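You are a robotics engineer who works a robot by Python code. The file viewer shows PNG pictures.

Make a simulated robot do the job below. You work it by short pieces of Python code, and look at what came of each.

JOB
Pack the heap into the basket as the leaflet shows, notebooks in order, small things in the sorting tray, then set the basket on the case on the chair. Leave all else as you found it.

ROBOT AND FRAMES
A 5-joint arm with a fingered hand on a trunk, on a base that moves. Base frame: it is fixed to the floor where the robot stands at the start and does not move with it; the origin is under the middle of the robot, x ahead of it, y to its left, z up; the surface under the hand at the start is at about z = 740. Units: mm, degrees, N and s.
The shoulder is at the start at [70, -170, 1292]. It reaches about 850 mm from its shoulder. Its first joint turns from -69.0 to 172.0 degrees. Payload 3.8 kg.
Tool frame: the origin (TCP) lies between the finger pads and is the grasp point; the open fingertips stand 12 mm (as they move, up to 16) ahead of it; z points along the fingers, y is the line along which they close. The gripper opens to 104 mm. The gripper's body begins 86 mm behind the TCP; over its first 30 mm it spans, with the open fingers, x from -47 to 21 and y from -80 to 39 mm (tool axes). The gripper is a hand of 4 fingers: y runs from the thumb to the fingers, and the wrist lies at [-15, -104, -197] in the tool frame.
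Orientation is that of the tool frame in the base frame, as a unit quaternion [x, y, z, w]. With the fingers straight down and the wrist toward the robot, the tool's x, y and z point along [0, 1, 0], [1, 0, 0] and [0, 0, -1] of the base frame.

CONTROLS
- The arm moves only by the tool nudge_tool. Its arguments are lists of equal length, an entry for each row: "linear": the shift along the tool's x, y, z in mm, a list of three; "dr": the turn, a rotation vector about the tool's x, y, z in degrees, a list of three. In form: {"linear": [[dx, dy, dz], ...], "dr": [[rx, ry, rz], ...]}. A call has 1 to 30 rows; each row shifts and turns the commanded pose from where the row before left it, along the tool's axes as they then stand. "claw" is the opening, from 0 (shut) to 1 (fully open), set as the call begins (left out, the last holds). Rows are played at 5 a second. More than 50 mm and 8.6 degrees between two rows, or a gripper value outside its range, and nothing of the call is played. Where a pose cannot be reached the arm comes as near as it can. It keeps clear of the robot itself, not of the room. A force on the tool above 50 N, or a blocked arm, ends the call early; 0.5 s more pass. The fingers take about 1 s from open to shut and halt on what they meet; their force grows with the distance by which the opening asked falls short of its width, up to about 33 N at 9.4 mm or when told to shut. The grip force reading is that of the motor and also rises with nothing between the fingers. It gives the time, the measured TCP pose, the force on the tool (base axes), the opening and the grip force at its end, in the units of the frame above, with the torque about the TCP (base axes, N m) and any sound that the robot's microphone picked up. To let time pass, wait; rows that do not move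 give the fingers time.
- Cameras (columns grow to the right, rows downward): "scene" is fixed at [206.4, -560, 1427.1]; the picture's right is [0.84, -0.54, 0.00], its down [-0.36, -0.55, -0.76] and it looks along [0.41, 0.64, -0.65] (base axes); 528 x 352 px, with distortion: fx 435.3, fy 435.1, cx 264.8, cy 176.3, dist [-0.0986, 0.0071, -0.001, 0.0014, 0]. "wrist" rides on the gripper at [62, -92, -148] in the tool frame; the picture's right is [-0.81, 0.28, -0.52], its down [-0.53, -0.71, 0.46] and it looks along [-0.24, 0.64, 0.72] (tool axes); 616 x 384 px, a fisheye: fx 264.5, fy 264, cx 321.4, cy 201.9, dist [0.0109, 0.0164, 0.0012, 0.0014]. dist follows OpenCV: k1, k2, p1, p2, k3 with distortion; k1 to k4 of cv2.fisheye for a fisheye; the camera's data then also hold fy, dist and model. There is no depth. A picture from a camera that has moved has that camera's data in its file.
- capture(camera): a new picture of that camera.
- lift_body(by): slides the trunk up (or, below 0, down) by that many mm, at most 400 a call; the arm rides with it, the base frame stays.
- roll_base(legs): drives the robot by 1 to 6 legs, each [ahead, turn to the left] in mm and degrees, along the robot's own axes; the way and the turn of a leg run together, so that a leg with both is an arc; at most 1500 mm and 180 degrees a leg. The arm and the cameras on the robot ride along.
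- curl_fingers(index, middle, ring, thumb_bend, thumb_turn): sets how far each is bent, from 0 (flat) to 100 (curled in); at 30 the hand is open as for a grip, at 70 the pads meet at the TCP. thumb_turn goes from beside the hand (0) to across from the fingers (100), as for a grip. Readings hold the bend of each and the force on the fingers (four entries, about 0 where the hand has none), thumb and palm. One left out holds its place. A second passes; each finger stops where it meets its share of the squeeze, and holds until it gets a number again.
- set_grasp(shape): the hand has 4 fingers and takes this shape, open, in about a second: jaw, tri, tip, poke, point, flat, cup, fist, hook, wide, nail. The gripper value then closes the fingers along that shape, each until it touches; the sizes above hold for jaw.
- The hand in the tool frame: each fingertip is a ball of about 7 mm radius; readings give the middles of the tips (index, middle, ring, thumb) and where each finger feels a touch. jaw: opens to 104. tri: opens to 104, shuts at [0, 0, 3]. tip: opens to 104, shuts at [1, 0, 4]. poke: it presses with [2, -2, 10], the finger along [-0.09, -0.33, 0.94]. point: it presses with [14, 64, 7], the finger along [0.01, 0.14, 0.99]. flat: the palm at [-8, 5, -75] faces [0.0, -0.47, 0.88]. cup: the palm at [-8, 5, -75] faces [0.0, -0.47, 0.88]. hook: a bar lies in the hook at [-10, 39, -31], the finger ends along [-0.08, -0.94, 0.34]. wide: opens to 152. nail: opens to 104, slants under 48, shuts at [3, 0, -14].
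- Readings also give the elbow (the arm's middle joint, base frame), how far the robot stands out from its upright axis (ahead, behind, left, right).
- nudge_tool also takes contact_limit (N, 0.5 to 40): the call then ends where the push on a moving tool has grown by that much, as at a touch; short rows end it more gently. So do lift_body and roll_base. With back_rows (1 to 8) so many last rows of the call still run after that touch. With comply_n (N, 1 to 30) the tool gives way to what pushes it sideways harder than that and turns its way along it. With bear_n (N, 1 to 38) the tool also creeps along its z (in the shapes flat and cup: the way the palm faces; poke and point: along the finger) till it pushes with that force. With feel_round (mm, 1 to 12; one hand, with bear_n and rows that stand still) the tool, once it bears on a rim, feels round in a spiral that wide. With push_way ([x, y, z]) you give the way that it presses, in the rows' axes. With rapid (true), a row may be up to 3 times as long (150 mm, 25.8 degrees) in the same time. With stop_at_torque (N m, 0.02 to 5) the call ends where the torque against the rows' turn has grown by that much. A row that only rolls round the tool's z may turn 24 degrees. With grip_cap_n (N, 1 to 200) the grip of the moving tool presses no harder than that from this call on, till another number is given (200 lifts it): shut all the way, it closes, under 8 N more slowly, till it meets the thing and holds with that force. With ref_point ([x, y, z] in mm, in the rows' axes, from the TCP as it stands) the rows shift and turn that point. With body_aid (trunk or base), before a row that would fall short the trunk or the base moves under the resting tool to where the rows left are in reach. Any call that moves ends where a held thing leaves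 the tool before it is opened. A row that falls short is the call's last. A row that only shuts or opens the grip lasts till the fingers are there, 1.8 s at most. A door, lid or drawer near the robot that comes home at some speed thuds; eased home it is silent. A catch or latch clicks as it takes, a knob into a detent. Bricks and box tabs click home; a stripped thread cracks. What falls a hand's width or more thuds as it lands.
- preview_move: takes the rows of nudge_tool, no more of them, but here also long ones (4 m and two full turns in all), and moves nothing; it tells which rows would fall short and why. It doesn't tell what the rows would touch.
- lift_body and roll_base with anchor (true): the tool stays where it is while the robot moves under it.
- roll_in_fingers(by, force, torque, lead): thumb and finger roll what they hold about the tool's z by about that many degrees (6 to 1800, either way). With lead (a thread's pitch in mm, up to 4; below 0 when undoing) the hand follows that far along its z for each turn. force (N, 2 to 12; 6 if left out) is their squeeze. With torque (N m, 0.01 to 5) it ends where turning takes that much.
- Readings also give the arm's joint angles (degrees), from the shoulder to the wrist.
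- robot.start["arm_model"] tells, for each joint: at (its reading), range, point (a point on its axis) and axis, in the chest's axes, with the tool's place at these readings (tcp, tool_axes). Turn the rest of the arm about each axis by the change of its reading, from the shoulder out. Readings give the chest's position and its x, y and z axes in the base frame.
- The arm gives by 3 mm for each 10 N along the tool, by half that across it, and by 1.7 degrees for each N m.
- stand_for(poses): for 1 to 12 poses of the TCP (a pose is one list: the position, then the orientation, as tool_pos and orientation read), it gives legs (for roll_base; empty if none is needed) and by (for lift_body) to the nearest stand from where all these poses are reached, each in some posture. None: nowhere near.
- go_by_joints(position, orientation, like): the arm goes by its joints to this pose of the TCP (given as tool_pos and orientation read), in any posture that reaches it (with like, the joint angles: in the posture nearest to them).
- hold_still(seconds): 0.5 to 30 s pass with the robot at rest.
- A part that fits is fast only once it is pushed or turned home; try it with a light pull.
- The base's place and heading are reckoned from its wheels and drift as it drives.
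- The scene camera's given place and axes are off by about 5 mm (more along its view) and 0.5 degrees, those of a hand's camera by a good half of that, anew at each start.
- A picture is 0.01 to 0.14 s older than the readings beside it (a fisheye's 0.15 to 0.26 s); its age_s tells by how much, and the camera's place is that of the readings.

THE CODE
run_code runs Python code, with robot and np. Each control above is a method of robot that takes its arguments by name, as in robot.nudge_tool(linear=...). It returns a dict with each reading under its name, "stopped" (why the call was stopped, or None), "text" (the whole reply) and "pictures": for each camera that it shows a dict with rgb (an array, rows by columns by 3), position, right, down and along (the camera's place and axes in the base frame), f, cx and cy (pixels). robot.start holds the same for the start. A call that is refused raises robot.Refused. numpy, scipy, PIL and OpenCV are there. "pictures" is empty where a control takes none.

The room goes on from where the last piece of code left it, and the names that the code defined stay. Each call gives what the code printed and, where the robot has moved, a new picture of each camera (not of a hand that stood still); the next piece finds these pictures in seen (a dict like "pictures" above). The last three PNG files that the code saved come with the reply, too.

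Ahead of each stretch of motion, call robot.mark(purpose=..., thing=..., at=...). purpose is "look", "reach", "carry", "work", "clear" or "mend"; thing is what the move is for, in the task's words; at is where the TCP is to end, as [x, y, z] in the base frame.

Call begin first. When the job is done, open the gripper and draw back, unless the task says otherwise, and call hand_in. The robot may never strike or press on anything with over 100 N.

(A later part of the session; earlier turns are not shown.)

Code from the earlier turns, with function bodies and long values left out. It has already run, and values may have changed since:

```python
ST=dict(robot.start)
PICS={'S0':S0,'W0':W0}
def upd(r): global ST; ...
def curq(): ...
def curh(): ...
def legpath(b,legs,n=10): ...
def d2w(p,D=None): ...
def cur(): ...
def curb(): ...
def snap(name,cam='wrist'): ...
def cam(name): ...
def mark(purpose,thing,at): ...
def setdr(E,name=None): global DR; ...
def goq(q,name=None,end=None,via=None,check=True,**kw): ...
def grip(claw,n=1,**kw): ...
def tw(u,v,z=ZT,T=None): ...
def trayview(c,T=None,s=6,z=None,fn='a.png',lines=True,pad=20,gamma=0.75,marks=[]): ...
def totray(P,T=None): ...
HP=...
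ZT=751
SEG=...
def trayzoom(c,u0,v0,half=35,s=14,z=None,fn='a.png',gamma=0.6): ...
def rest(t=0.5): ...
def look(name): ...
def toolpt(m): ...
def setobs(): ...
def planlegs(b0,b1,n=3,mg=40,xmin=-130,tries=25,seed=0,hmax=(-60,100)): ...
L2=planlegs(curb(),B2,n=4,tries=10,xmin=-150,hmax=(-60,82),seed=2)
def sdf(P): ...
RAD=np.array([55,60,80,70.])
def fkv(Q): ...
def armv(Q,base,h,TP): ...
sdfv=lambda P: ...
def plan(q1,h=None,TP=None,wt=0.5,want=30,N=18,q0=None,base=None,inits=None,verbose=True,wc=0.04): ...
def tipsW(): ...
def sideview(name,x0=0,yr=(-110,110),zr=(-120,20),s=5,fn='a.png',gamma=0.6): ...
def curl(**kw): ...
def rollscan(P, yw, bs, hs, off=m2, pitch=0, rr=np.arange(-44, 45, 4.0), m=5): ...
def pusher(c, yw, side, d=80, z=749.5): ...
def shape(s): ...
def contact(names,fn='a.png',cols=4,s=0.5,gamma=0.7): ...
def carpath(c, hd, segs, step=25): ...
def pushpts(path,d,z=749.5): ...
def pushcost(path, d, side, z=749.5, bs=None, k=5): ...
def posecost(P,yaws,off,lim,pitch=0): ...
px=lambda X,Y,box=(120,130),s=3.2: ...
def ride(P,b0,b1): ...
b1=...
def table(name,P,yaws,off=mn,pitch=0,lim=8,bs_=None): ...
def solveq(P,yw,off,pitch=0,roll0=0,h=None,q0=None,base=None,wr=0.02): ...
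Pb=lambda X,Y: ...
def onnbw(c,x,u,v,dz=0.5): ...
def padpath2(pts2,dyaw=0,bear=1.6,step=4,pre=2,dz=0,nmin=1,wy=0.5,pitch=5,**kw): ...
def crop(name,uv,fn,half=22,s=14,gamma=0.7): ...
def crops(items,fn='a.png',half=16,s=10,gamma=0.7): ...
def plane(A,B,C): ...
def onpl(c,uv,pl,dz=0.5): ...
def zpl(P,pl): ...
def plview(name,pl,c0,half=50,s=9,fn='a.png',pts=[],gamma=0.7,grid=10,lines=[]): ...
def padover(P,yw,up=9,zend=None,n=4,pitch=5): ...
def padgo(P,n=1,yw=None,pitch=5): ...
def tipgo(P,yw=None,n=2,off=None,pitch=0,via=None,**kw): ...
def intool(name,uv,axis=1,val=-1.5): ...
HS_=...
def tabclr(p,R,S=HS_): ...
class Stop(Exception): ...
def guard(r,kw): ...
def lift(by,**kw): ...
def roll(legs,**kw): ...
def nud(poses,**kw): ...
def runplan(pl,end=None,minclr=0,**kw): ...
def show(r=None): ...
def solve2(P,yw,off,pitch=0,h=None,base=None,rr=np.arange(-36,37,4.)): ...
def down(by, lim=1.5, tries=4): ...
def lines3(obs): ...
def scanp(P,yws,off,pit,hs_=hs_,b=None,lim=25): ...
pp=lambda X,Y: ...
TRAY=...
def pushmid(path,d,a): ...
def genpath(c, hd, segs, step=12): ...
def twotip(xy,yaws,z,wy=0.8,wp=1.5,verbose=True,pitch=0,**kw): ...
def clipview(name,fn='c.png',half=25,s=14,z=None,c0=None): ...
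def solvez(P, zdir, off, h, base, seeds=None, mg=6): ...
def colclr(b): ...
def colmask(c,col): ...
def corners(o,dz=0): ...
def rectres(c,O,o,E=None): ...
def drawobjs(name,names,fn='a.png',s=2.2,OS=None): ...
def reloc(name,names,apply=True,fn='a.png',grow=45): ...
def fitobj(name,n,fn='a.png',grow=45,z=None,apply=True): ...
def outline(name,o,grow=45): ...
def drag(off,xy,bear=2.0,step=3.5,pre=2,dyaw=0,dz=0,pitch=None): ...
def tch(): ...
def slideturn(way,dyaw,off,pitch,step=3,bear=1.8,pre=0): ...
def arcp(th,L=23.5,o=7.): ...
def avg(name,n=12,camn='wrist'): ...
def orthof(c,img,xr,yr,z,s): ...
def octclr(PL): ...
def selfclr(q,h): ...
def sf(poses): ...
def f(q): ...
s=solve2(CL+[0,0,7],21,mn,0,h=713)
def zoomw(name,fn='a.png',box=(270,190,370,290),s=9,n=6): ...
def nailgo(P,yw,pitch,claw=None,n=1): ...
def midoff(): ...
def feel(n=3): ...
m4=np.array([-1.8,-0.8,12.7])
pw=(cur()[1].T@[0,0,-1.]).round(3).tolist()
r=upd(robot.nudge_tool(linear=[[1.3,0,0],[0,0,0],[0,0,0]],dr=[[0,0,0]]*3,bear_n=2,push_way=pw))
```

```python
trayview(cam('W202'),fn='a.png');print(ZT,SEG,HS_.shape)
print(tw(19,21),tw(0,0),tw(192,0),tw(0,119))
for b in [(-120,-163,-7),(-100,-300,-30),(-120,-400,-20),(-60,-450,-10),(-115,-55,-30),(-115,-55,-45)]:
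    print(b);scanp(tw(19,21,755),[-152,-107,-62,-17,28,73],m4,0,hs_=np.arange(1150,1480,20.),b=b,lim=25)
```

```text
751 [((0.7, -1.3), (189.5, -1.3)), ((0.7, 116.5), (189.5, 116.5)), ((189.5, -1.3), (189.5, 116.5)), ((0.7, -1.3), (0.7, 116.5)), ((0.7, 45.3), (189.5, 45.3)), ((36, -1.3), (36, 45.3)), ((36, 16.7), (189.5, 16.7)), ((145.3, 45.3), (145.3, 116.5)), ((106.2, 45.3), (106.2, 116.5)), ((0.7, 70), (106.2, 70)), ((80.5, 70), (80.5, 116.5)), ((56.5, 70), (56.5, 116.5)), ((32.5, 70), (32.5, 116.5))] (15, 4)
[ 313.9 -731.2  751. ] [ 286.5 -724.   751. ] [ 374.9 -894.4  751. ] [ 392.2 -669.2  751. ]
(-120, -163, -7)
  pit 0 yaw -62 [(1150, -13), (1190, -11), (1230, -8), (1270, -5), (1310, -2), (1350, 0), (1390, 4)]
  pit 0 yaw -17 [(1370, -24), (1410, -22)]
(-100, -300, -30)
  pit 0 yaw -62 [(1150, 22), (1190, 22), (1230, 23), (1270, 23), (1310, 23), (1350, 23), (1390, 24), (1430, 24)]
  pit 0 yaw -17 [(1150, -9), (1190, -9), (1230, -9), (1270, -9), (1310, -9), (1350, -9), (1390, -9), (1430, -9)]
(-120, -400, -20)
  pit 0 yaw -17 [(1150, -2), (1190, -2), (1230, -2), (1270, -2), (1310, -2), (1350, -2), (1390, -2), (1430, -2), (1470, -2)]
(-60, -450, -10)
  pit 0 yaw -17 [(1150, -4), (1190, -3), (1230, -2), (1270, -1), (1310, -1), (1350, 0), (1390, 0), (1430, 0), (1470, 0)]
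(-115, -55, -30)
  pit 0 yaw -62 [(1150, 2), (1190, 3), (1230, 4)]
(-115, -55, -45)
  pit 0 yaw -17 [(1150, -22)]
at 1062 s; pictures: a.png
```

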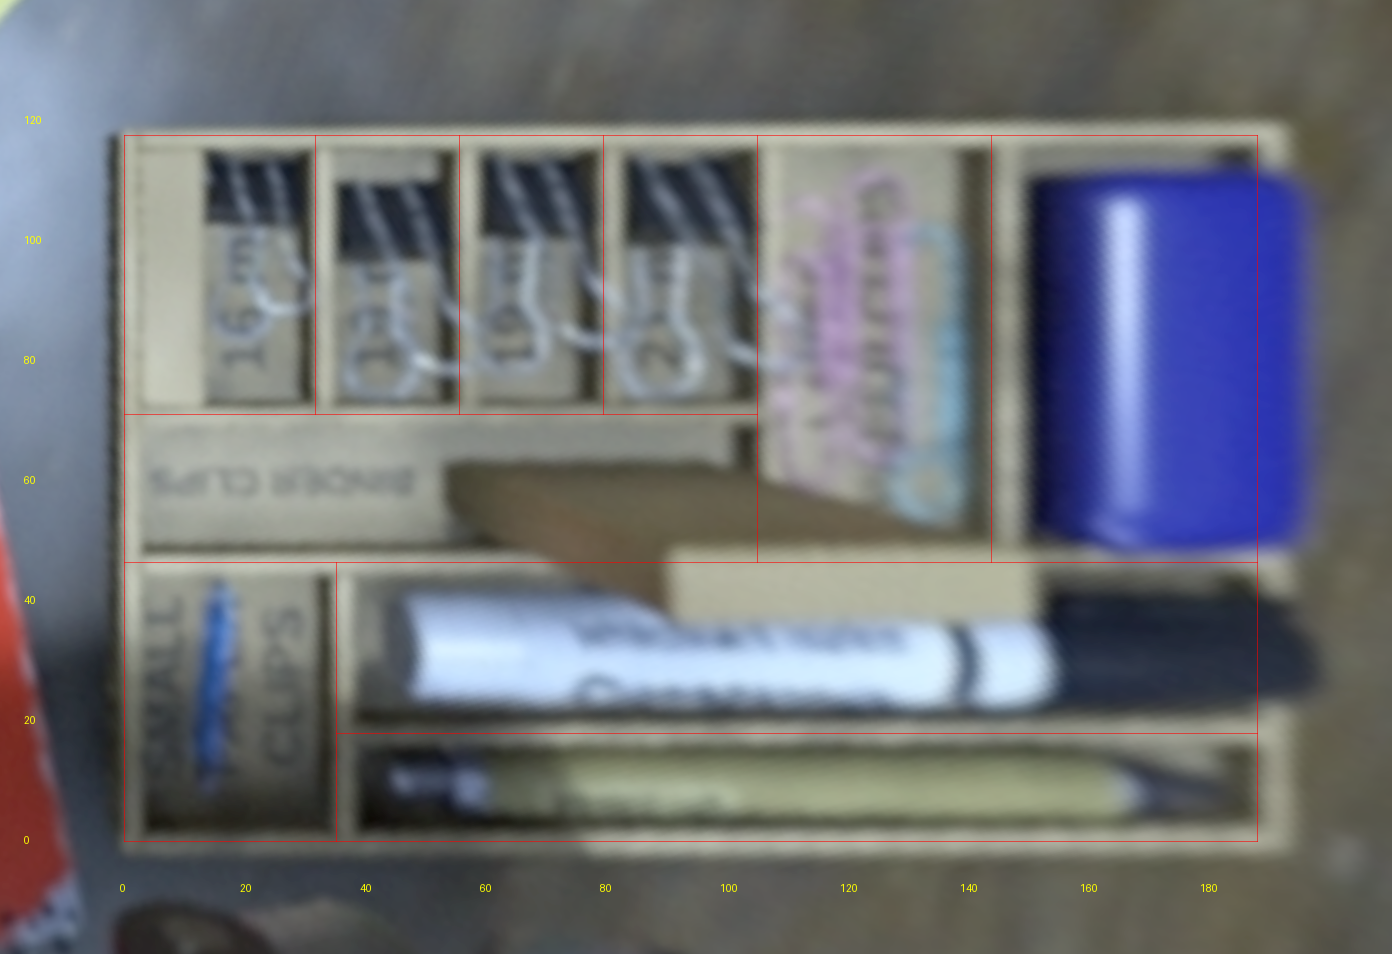

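```python
PT_=tw(22,22,749)
bs=np.array([(x,y,a) for x in range(-160,121,40) for y in range(-620,-99,40) for a in range(-40,61,10)],float);bs=bs[[colclr(b)>60 for b in bs]]
hs=np.arange(1150,1441,20.);out=[]
for yw in (5,15,27):
    ro,q=rollscan(PT_,yw,bs,hs,off=m4,pitch=0)
    for i in range(len(bs)):
        if not np.isfinite(ro[i]).any(): continue
        j=np.nanargmin(np.abs(ro[i]))
        if abs(ro[i,j])<16: out.append((int(bs[i,1]),yw,bs[i].tolist(),int(hs[j]),round(ro[i,j]),q[i,j].round().tolist()))
out.sort(key=lambda o:-o[0])
for o in out[:45]: print(o)
```

```text
(-100, 5, [-160.0, -100.0, 30.0], 1230, -12, [-48.0, 68.0, 35.0, 29.0, 80.0])
(-100, 5, [-120.0, -100.0, 20.0], 1210, -5, [-51.0, 76.0, 45.0, 31.0, 85.0])
(-100, 5, [-120.0, -100.0, 30.0], 1230, -6, [-48.0, 65.0, 27.0, 41.0, 81.0])
(-100, 5, [-120.0, -100.0, 50.0], 1150, -9, [140.0, 127.0, 27.0, -77.0, -99.0])
(-100, 5, [-80.0, -100.0, 0.0], 1150, -7, [-53.0, 98.0, 70.0, 17.0, 89.0])
(-100, 5, [-80.0, -100.0, 20.0], 1210, 1, [-51.0, 73.0, 39.0, 43.0, 86.0])
(-100, 5, [-80.0, -100.0, 50.0], 1150, -9, [142.0, 129.0, 35.0, -84.0, -102.0])
(-100, 5, [-40.0, -100.0, 10.0], 1210, 1, [-53.0, 79.0, 53.0, 34.0, 84.0])
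(-100, 5, [-40.0, -100.0, 20.0], 1250, -1, [-50.0, 67.0, 39.0, 40.0, 78.0])
(-100, 5, [-40.0, -100.0, 50.0], 1150, -11, [146.0, 132.0, 45.0, -90.0, -107.0])
(-100, 5, [0.0, -100.0, -10.0], 1150, -8, [-52.0, 100.0, 80.0, 14.0, 84.0])
(-100, 5, [0.0, -100.0, 10.0], 1230, 2, [-53.0, 75.0, 51.0, 37.0, 80.0])
(-100, 5, [0.0, -100.0, 20.0], 1270, -1, [-49.0, 62.0, 36.0, 43.0, 73.0])
(-100, 5, [0.0, -100.0, 40.0], 1170, 3, [138.0, 128.0, 21.0, -88.0, -100.0])
(-100, 5, [40.0, -100.0, 0.0], 1230, -4, [-53.0, 80.0, 66.0, 24.0, 74.0])
(-100, 5, [40.0, -100.0, 10.0], 1250, 2, [-53.0, 70.0, 49.0, 40.0, 75.0])
(-100, 5, [40.0, -100.0, 20.0], 1290, -2, [-48.0, 58.0, 33.0, 45.0, 68.0])
(-100, 5, [40.0, -100.0, 40.0], 1210, -1, [143.0, 133.0, 26.0, -87.0, -109.0])
(-100, 5, [80.0, -100.0, 0.0], 1250, -3, [-53.0, 75.0, 64.0, 27.0, 70.0])
(-100, 5, [80.0, -100.0, 10.0], 1270, 2, [-52.0, 65.0, 46.0, 42.0, 70.0])
(-100, 5, [80.0, -100.0, 40.0], 1170, 0, [143.0, 134.0, 38.0, -99.0, -109.0])
(-100, 5, [120.0, -100.0, -20.0], 1150, 2, [-53.0, 101.0, 78.0, 29.0, 82.0])
(-100, 5, [120.0, -100.0, -10.0], 1230, -6, [-53.0, 83.0, 74.0, 20.0, 68.0])
(-100, 5, [120.0, -100.0, 0.0], 1250, 2, [-55.0, 73.0, 57.0, 38.0, 71.0])
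(-100, 5, [120.0, -100.0, 10.0], 1290, 0, [-51.0, 61.0, 43.0, 43.0, 65.0])
(-100, 15, [-160.0, -100.0, 20.0], 1190, -14, [-50.0, 79.0, 47.0, 28.0, 75.0])
(-100, 15, [-160.0, -100.0, 30.0], 1210, -12, [-48.0, 69.0, 29.0, 40.0, 72.0])
(-100, 15, [-120.0, -100.0, 20.0], 1210, -10, [-50.0, 75.0, 45.0, 34.0, 73.0])
(-100, 15, [-120.0, -100.0, 30.0], 1250, -14, [-45.0, 63.0, 28.0, 39.0, 65.0])
(-100, 15, [-80.0, -100.0, 10.0], 1210, -13, [-51.0, 81.0, 60.0, 22.0, 69.0])
(-100, 15, [-80.0, -100.0, 20.0], 1230, -7, [-50.0, 71.0, 42.0, 38.0, 70.0])
(-100, 15, [-80.0, -100.0, 30.0], 1250, -9, [-46.0, 60.0, 23.0, 48.0, 66.0])
(-100, 15, [-80.0, -100.0, 50.0], 1150, -15, [146.0, 129.0, 39.0, -87.0, -115.0])
(-100, 15, [-40.0, -100.0, 10.0], 1230, -10, [-51.0, 77.0, 57.0, 28.0, 67.0])
(-100, 15, [-40.0, -100.0, 20.0], 1230, -2, [-51.0, 69.0, 37.0, 48.0, 71.0])
(-100, 15, [-40.0, -100.0, 30.0], 1290, -12, [-41.0, 54.0, 18.0, 48.0, 57.0])
(-100, 15, [0.0, -100.0, -10.0], 1150, -13, [-51.0, 99.0, 80.0, 16.0, 72.0])
(-100, 15, [0.0, -100.0, 0.0], 1210, -11, [-52.0, 84.0, 69.0, 22.0, 66.0])
(-100, 15, [0.0, -100.0, 10.0], 1230, -3, [-53.0, 75.0, 51.0, 39.0, 69.0])
(-100, 15, [0.0, -100.0, 20.0], 1250, -2, [-51.0, 64.0, 35.0, 50.0, 67.0])
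(-100, 15, [40.0, -100.0, 0.0], 1230, -9, [-53.0, 80.0, 66.0, 26.0, 63.0])
(-100, 15, [40.0, -100.0, 10.0], 1230, 2, [-54.0, 73.0, 47.0, 48.0, 70.0])
(-100, 15, [40.0, -100.0, 20.0], 1270, -3, [-50.0, 60.0, 32.0, 52.0, 62.0])
(-100, 15, [40.0, -100.0, 40.0], 1170, -2, [139.0, 131.0, 27.0, -95.0, -114.0])
(-100, 15, [80.0, -100.0, 0.0], 1230, -2, [-55.0, 79.0, 60.0, 37.0, 66.0])
at 1062 s; pictures: none, as the robot has not moved
```

```python
bC=np.array([134,-190,1.])
scanp(PT_,[5,15,25],m4,0,hs_=np.arange(1150,1480,20.),b=bC,lim=25)
s=solve2(PT_,20,m4,0,h=1270,base=bC);qT=s[0];print(tabclr(s[1],s[2]),armv(qT[None],bC,1270,HP)[1].round(),(sdfv(armv(qT[None],bC,1270,HP)[1])-RAD).round())
b1=curb()+[0,0,-68]
L2=planlegs(b1,bC,n=2,mg=30,xmin=-170,tries=8)
for b in legpath(b1,L2,n=3):
    H,A,p,R=armv(qT[None],b,1390,HP);print(b.round(),p[0].round(),round(sdfv(H).min()),round((sdfv(A)-RAD).min()),A[0,2].round())
for a in range(0,-69,-17):
    b=curb()+[0,0,a];H,A,p,R=armv(curq()[None],b,1040,HP);print(b.round(),p[0].round(),H.min(1).round(),A[0].round().tolist())
```

```text
pit 0 yaw 5 [(1250, 20), (1310, 2), (1350, -9), (1390, -16), (1430, -20), (1470, -24)]
  pit 0 yaw 15 [(1310, -2), (1350, -14), (1390, -21)]
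  pit 0 yaw 25 [(1310, -8), (1350, -19)]
Traceback (most recent call last):
  File "code511", line 3, in <module>
    s=solve2(PT_,20,m4,0,h=1270,base=bC);qT=s[0];print(tabclr(s[1],s[2]),armv(qT[None],bC,1270,HP)[1].round(),(sdfv(armv(qT[None],bC,1270,HP)[1])-RAD).round())
  File "code341", line 4, in solve2
    if np.isnan(ro[0,0]): raise Stop('no solution')
                          ^^^^^^^^^^^^^^^^^^^^^^^^^
Stop: no solution
at 1062 s; pictures: none, as the robot has not moved
```

```python
hT=1305
s=solve2(PT_,18,m4,0,h=hT,base=bC);qT=s[0];print(tabclr(s[1],s[2]),armv(qT[None],bC,hT,HP)[1].round(),(sdfv(armv(qT[None],bC,hT,HP)[1])-RAD).round())
b1=curb()+[0,0,-68]
L2=planlegs(b1,bC,n=2,mg=30,xmin=-170,tries=8)
for b in legpath(b1,L2,n=3):
    H,A,p,R=armv(qT[None],b,1400,HP);print(b.round(),p[0].round(),round(sdfv(H).min()),round((sdfv(A)-RAD).min()),A[0,2].round())
for a in range(0,-69,-17):
    b=curb()+[0,0,a];H,A,p,R=armv(curq()[None],b,1040,HP);print(b.round(),p[0].round(),H.min(1).round(),A[0].round().tolist())
```

```text
solveq q [-57.  66.  73.  25.  50.] ypr [18.  0. -3.] err 0.0 m 9
[7.7, 25.6, 100.5] [[[ 218. -767.  959.]
  [ 165. -718. 1082.]
  [ 111. -669. 1205.]
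  [ 159. -514. 1255.]]] [[144. 267. 370. 430.]]
legs [[226.5, -5.0], [60.3, 35.1]] cost 1.49 via [[77.0, -173.0, -34.0], [134.0, -190.0, 1.0]] col 83
[-116.  -54.  -29.] [-229. -614.  857.] 331 496 [-376. -458. 1300.]
[-50. -92. -31.] [-180. -648.  857.] 285 455 [-322. -488. 1300.]
[  14. -132.  -32.] [-132. -683.  857.] 241 416 [-269. -519. 1300.]
[  77. -173.  -34.] [ -85. -720.  857.] 200 380 [-217. -552. 1300.]
[  95. -183.  -22.] [  47. -751.  857.] 115 299 [-116. -614. 1300.]
[ 114. -188.  -11.] [ 183. -755.  857.] 108 251 [  -5. -653. 1300.]
[ 134. -190.    1.] [ 316. -731.  857.] 64 230 [ 111. -669. 1300.]
[-116.  -54.   39.] [ 184. -352.  323.] [[  52. -426.  329.]] [[97.0, -419.0, 518.0], [54.0, -392.0, 651.0], [12.0, -365.0, 784.0], [28.0, -254.0, 912.0]]
[-116.  -54.   22.] [  84. -427.  323.] [[ -42. -481.  329.]] [[-19.0, -465.0, 518.0], [-52.0, -427.0, 651.0], [-84.0, -389.0, 784.0], [-36.0, -287.0, 912.0]]
[-116.  -54.    5.] [ -34. -469.  323.] [[-142. -533.  329.]] [[-144.0, -475.0, 518.0], [-164.0, -429.0, 651.0], [-184.0, -383.0, 784.0], [-108.0, -300.0, 912.0]]
[-116.  -54.  -12.] [-158. -475.  323.] [[-253. -550.  329.]] [[-265.0, -449.0, 518.0], [-271.0, -399.0, 651.0], [-277.0, -349.0, 784.0], [-180.0, -292.0, 912.0]]
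[-116.  -54.  -29.] [-279. -444.  323.] [[-370. -523.  329.]] [[-374.0, -388.0, 518.0], [-365.0, -338.0, 651.0], [-356.0, -289.0, 784.0], [-246.0, -263.0, 912.0]]
at 1062 s; pictures: none, as the robot has not moved
```

```python
mark('carry','small purple paper clip',PT_+[0,0,13])
def held(): 
    t=ST.get('touch');print('   held?',ST['gripper_width'],ST['finger forces'][0],ST['finger forces'][4],[l for l in ST['text'].split('\n') if l.startswith('touch')])
    if ST['gripper_width']<6: raise Stop('lost')
lift(280);held()
roll([(0,-52)]);held()
lift(380);held()
pl=plan(qT,TP=HP,want=40)
```

```text
t 1065.9 p [ 183.3 -351.9  302.7] ypr [20.9  0.3  4.7] q [-38.5  26.6  48.1  25.7  42.8] h 1018.3 base [-116.9  -54.2   38.9] F [-0.2, 0.2, 0.0] w 11.1 gf 2.9 ff [2.5, 0.1, 0.0, 0.0, 2.6, 0.1] 
    ['touch: [[-1.3, 14.0, 11.9], -, -, [-0.2, -17.2, 11.7]]']
   held? 11.1 2.5 2.6 ['touch: [[-1.3, 14.0, 11.9], -, -, [-0.2, -17.2, 11.7]]']
t 1068.5 p [-152.8 -476.   302.3] ypr [-29.2   0.4   4.7] q [-38.4  26.7  47.9  25.9  42.8] h 1019.2 base [-116.7  -53.5  -11.2] F [0.0, 0.0, -0.4] w 11.1 gf 3.0 ff [2.5, 0.0, 0.0, 0.1, 2.5, 0.0] 
    ['touch: [[-0.9, 13.9, 12.0], -, -, [-0.5, -16.7, 11.6]]']
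   held? 11.1 2.5 2.5 ['touch: [[-0.9, 13.9, 12.0], -, -, [-0.5, -16.7, 11.6]]']
t 1073.2 p [-152.9 -475.1  681.7] ypr [-29.2   0.4   4.7] q [-38.4  26.6  47.8  25.9  42.8] h 1399.9 base [-116.9  -55.   -11.2] F [0.7, 0.2, 0.8] w 11.1 gf 2.9 ff [2.5, 0.1, 0.0, 0.0, 2.6, 0.0] 
    ['touch: [[-1.3, 14.1, 12.2], -, -, [0.1, -16.8, 12.6]]']
   held? 11.1 2.5 2.6 ['touch: [[-1.3, 14.1, 12.2], -, -, [0.1, -16.8, 12.6]]']
plan h 1399 clear 178 (ends 223 175) arm 355 tilt 4.6 margin 8.9 cost [15, 15, 15] [(-154, -476, 682, -29), (-150, -499, 702, -26), (-143, -520, 723, -23), (-134, -541, 745, -20), (-123, -560, 768, -16), (-109, -578, 791, -11), (-93, -594, 813, -5), (-74, -609, 835, 0), (-53, -622, 856, 5)]
at 1073 s; pictures: scene, wrist
```

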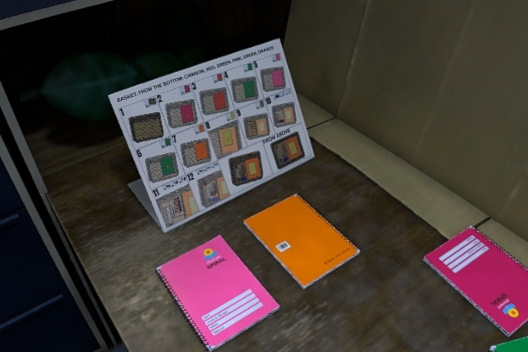

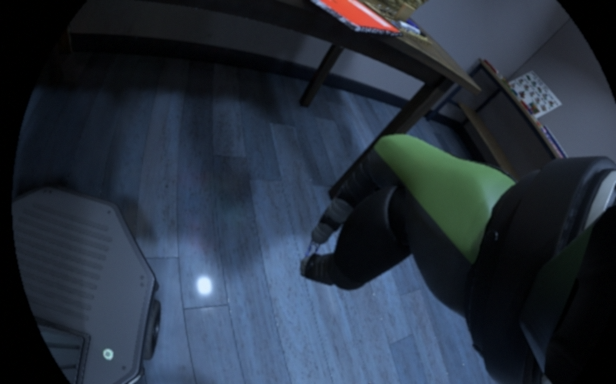

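```python
runplan(pl,minclr=20);held()
b0=curb()+[0,0,-1.3]
L2=planlegs(b0,bC,n=3,mg=45,xmin=-170,tries=8)
try: L2b=planlegs(b0,bC,n=2,mg=45,xmin=-170,tries=8)
except Exception: pass
```

```text
rows 7
t 1075.2 p [ -53.7 -621.7  857.3] ypr [ 5.6  0.1 -2.8] q [-57.3  66.   73.5  25.3  50.4] h 1399.6 base [-117.2  -54.9  -11.2] F [-0.2, 0.3, -0.1] w 11.1 gf 3.4 ff [2.5, 0.0, 0.0, 0.1, 2.4, 0.0] 
    ['touch: [[-0.4, 13.5, 12.1], -, -, [0.1, -17.0, 11.6]]']
   held? 11.1 2.5 2.4 ['touch: [[-0.4, 13.5, 12.1], -, -, [0.1, -17.0, 11.6]]']
legs [[104.2, -23.3], [171.8, 8.2], [11.1, 28.6]] cost 1.75 via [[-23.0, -97.0, -36.0], [123.0, -187.0, -28.0], [134.0, -190.0, 1.0]] col 54
legs [[218.1, -34.8], [72.9, 48.4]] cost 2.01 via [[69.0, -162.0, -47.0], [134.0, -190.0, 1.0]] col 59
at 1075 s; pictures: scene, wrist
```

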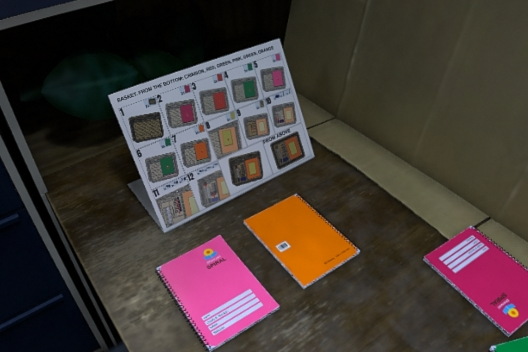

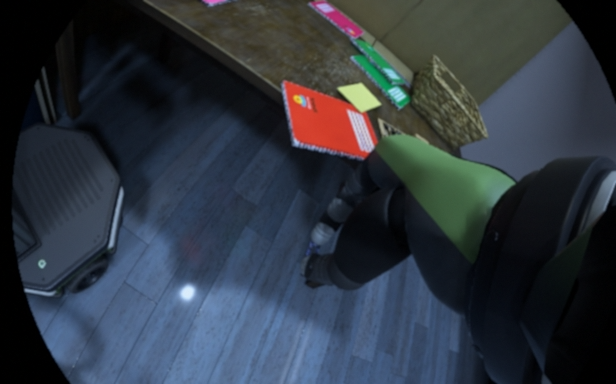

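```python
snap('W268');E=reloc('W268',['red','card','crimson'],apply=False,grow=40);print(E, d2w(np.r_[curb()[:2],0],E))
```

```text
reloc shift [ -6.4 -12.8  -0.3] at [ 408.9 -536.5] inliers {'red': 122, 'card': 55, 'crimson': 39} 0.89
[ -3.4 -10.5  -0.3] [-120.9  -64.8    0. ]
at 1075 s; pictures: a.png
```

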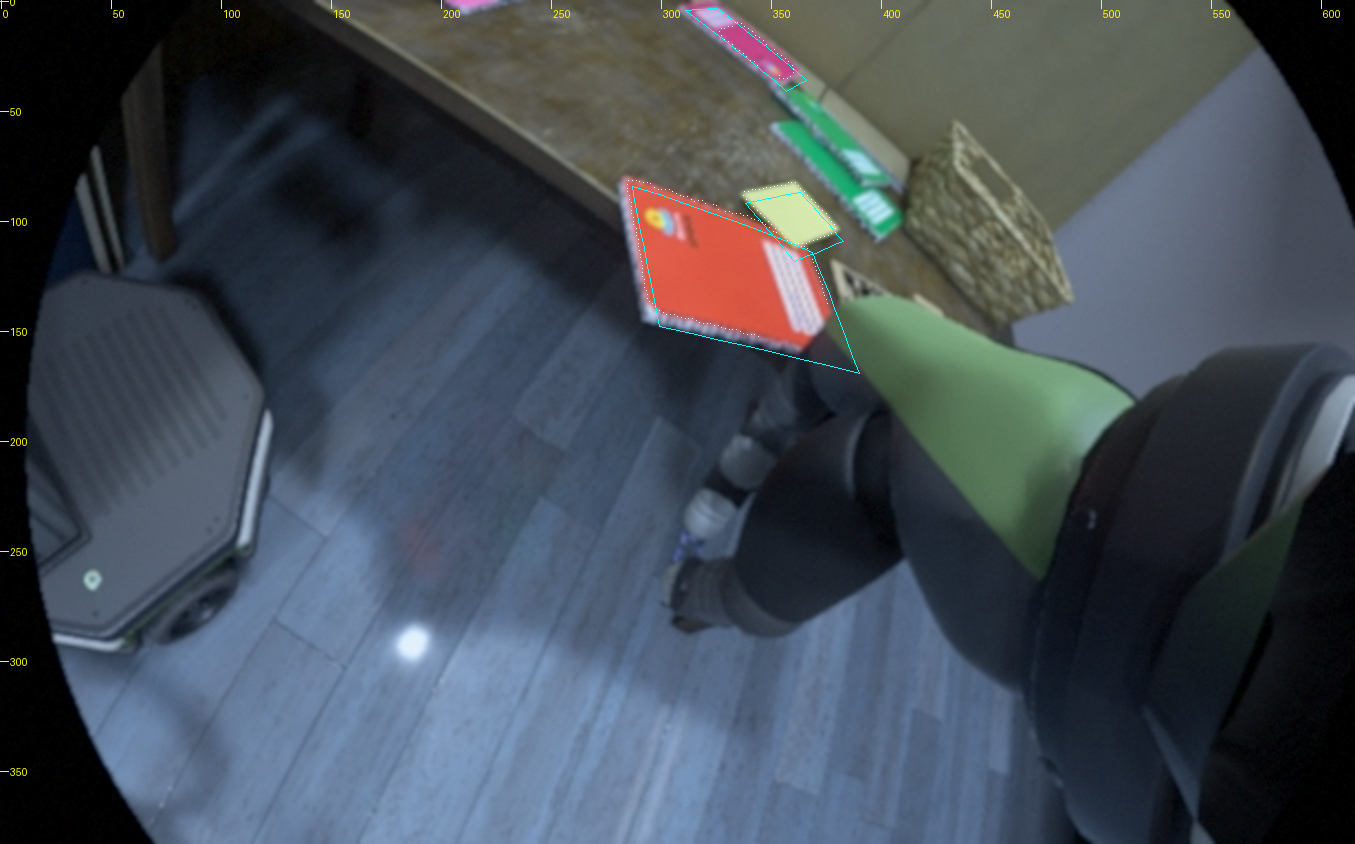

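```python
setdr(E,'W268');bC=np.array([128,-195,0.5])
L2=planlegs(curb()+[0,0,-0.5],bC,n=3,mg=50,xmin=-170,tries=8)
roll(L2);held()
look('W269');E=reloc('W269',['red','card','g2','g1'],apply=False,grow=40);print(E, d2w(np.r_[curb()[:2],0],E))
```

```text
legs [[100.1, -23.0], [168.6, 7.6], [14.2, 27.9]] cost 1.71 via [[-30.0, -104.0, -35.0], [114.0, -192.0, -27.0], [128.0, -195.0, 1.0]] col 64
t 1079.4 p [ 311.9 -741.7  857.2] ypr [17.  -0.  -2.6] q [-57.3  66.   73.4  25.4  50.5] h 1400.2 base [ 139.5 -199.3   -0. ] F [0.3, 1.0, 0.3] w 11.1 gf 2.4 ff [2.6, 0.0, 0.0, 0.0, 2.4, 0.1] 
    ['touch: [[-0.7, 13.6, 11.8], -, -, [-0.8, -16.9, 12.6]]']
   held? 11.1 2.6 2.4 ['touch: [[-0.7, 13.6, 11.8], -, -, [-0.8, -16.9, 12.6]]']
reloc shift [0.3 3.6 0.9] at [ 394.6 -603.4] inliers {'red': 289, 'card': 148, 'g2': 60, 'g1': 65} 0.56
[-9.3 -2.7  0.9] [ 133.7 -199.6    0. ]
at 1080 s; pictures: scene, wrist, a.png
```

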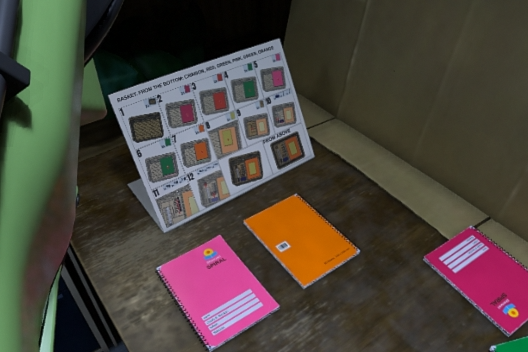

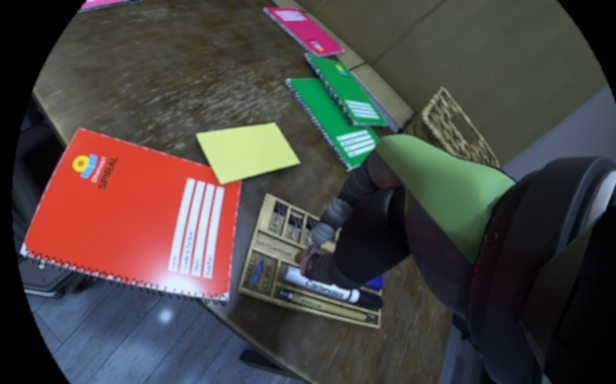

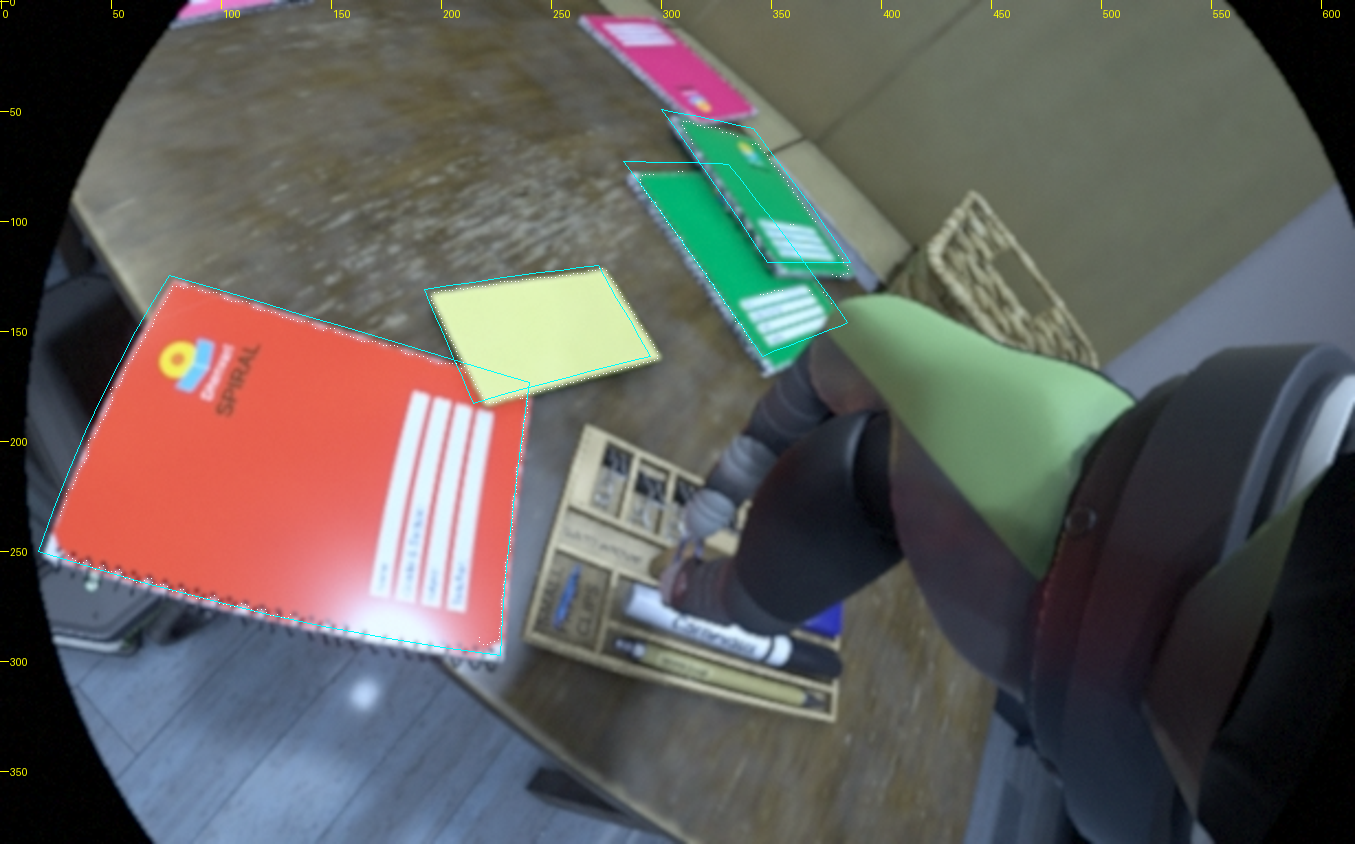

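```python
setdr(E,'W269');p=avg('W270',12);trayview(cam('W270'),fn='a.png');trayzoom(cam('W270'),18,22,half=30,s=14,z=744,fn='b.png');print(totray(toolpt(m4)))
```

```text
diff 4.052782287157287
[ 28.8  16.2 844.6]
at 1080 s; pictures: a.png, b.png
```

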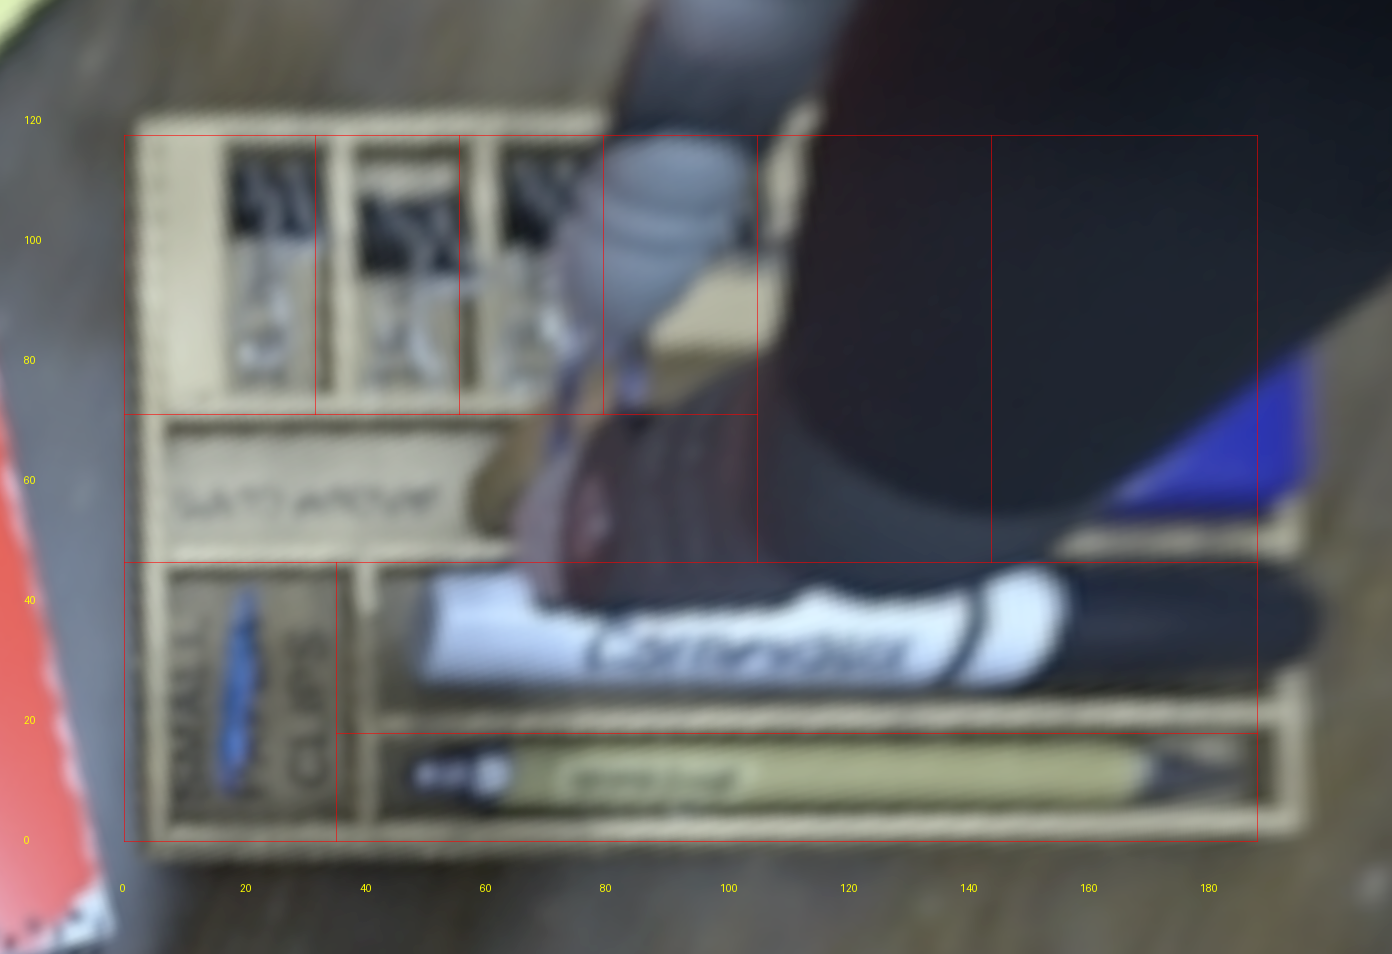

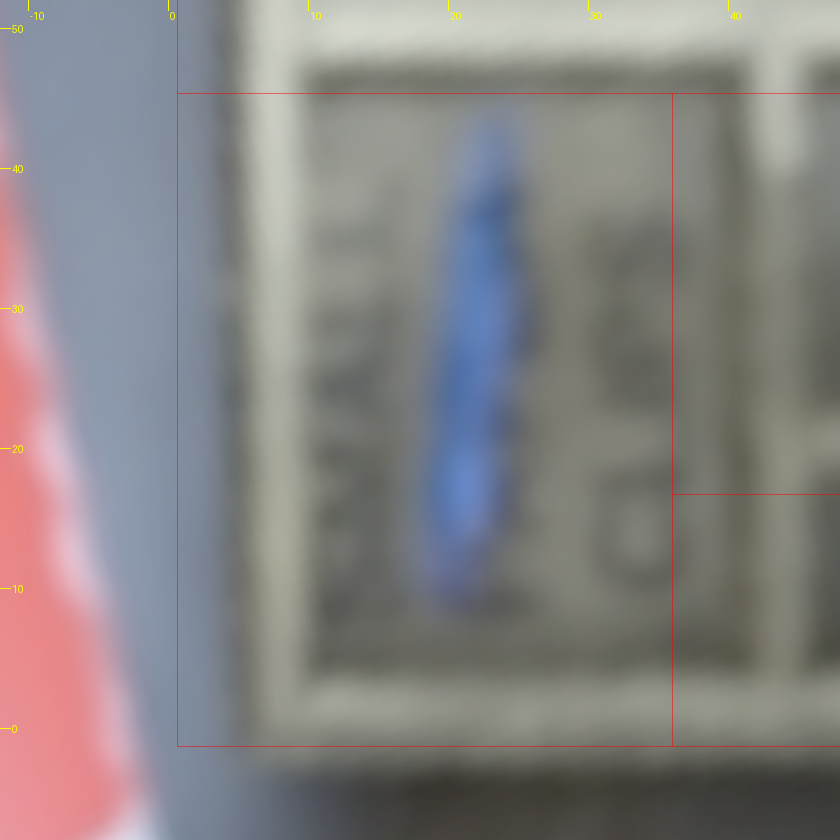

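```python
TRAY=np.r_[tw(3.8,0.5)[:2],TRAY[2]];setobs()
for h in (1300,1315,1335):
    for yw in (18,26):
        try:
            s=solve2(tw(24,22,749),yw,m4,0,h=h);print(h,yw,tabclr(s[1],s[2]))
        except Stop: pass
```

```text
solveq q [-58.  67.  74.  26.  52.] ypr [18.  -0.  -1.5] err 0.0 m 8
1300 18 [5.9, 25.9, 97.1]
solveq q [-58.  67.  75.  27.  43.] ypr [26. -0. -6.] err 0.0 m 8
1300 26 [8.6, 26.0, 103.9]
solveq q [-55.  63.  75.  20.  46.] ypr [18.  -0.  -6.5] err 0.0 m 11
1315 18 [8.6, 25.0, 102.2]
solveq q [-56.  63.  75.  22.  36.] ypr [ 26.  -0. -11.] err 0.0 m 10
1315 26 [13.1, 25.5, 109.1]
solveq q [-52.  58.  75.  16.  37.] ypr [ 18.    0.  -12.5] err 0.0 m 14
1335 18 [13.1, 23.8, 108.2]
solveq q [-52.  57.  74.  19.  27.] ypr [ 26.    0.  -16.9] err 0.0 m 14
1335 26 [18.8, 24.7, 115.2]
at 1080 s; pictures: none, as the robot has not moved
```

```python
s=solve2(tw(24,22,749),25,m4,0,h=1312);goq(s[0]);lift(1312+22-curh());held()
rest();p=avg('W271',8);trayview(cam('W271'),fn='a.png',marks=[totray(toolpt(m4+[0,a,0]))[:2] for a in (-16,0,15)]);print(totray(toolpt(m4)),tabclr(*cur()))
```

```text
solveq q [-56.  64.  75.  23.  39.] ypr [25.  -0.  -9.4] err 0.0 m 10
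t 1080.6 p [ 318.2 -736.   847. ] ypr [24.9  0.  -9.5] q [-56.1  63.9  75.2  22.8  38.9] h 1399.5 base [ 133.8 -197.7    0.8] F [-0.8, -0.2, 0.8] w 11.1 gf 3.0 ff [2.4, 0.0, 0.0, 0.0, 2.3, 0.0] 
    ['touch: [[-1.6, 13.9, 12.0], -, -, [-1.4, -18.2, 11.5]]']
t 1081.9 p [ 318.3 -734.9  784.5] ypr [24.9  0.2 -9.3] q [-56.3  64.1  75.1  23.1  39.2] h 1334.2 base [ 133.5 -198.2    0.8] F [0.2, 0.1, 0.7] w 11.1 gf 2.1 ff [2.5, 0.1, 0.1, 0.0, 2.4, 0.1] 
    ['touch: [[-1.1, 13.9, 11.4], -, -, [0.8, -17.0, 12.3]]']
   held? 11.1 2.5 2.4 ['touch: [[-1.1, 13.9, 11.4], -, -, [0.8, -17.0, 12.3]]']
diff 8.900573818542568
[ 24.2  21.6 772.1] [27.3, 41.8, 117.1]
at 1082 s; pictures: scene, wrist, a.png
```

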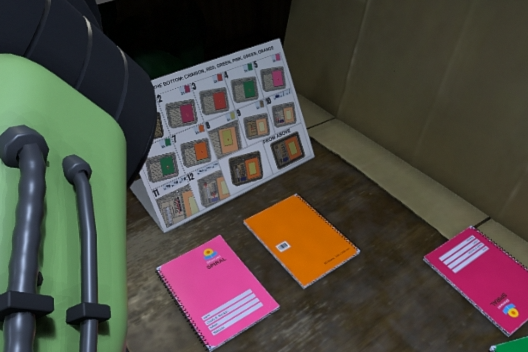

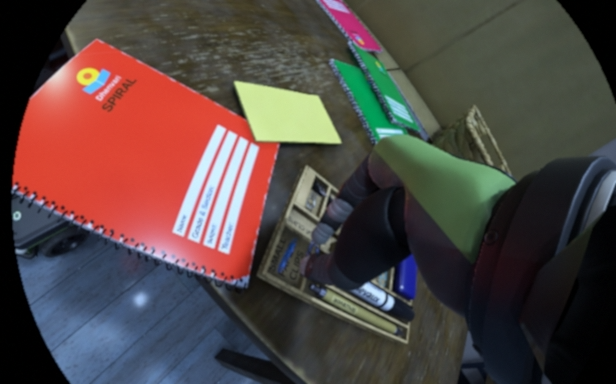

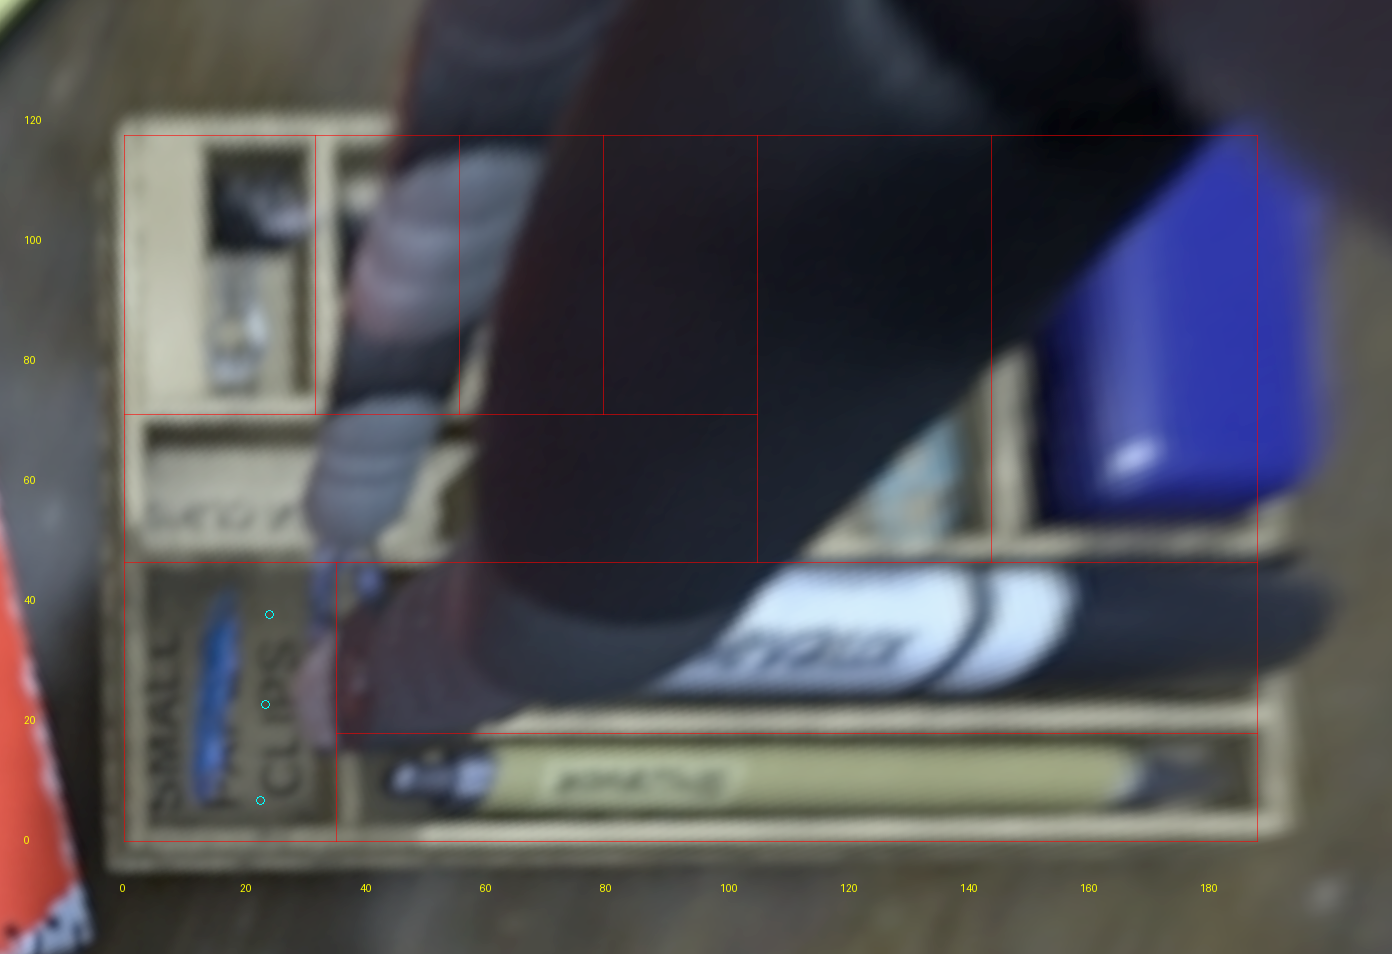

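```python
down(-22,lim=2.5);print(totray(toolpt(m4)))
mark('clear','small purple paper clip',cur()[0]+[0,0,60])
grip(0.17,n=2)
lift(55)
rest();p=avg('W272',14);trayview(cam('W272'),fn='a.png');trayzoom(cam('W272'),20,24,half=30,s=14,z=744,fn='b.png')
```

```text
t 1084.3 p [ 318.2 -735.5  762.2] ypr [24.9  0.1 -9.4] q [-56.1  63.9  75.1  22.9  39. ] h 1311.6 base [ 133.1 -199.1    0.8] F [0.6, -0.5, 0.0] w 11.1 gf 3.2 ff [2.6, 0.0, 0.1, 0.0, 2.4, 0.0] 
    ['touch: [[-0.8, 14.1, 12.0], -, -, [0.5, -16.9, 12.1]]']
[ 24.8  21.3 750. ]
t 1085.3 p [ 318.  -735.6  762.2] ypr [24.9  0.1 -9.4] q [-56.1  63.9  75.1  22.9  39. ] h 1311.6 base [ 133.1 -199.     0.8] F [-0.1, -0.3, 0.7] w 16.6 gf 0.1 ff [0.0, 0.0, 0.0, 0.0, 0.0, 0.0] 
    ['mean force: [0.01, 0.08, -0.26]']
t 1086.6 p [ 318.  -735.2  816.3] ypr [24.9  0.2 -9.3] q [-56.1  63.9  75.1  22.9  39. ] h 1366.8 base [ 134.  -199.5    0.8] F [0.3, 0.4, 0.5] w 16.6 gf 0.0 ff [0.1, 0.0, 0.1, 0.1, 0.0, 0.0] 
diff 5.142440025252525
at 1087 s; pictures: scene, wrist, a.png, b.png
```

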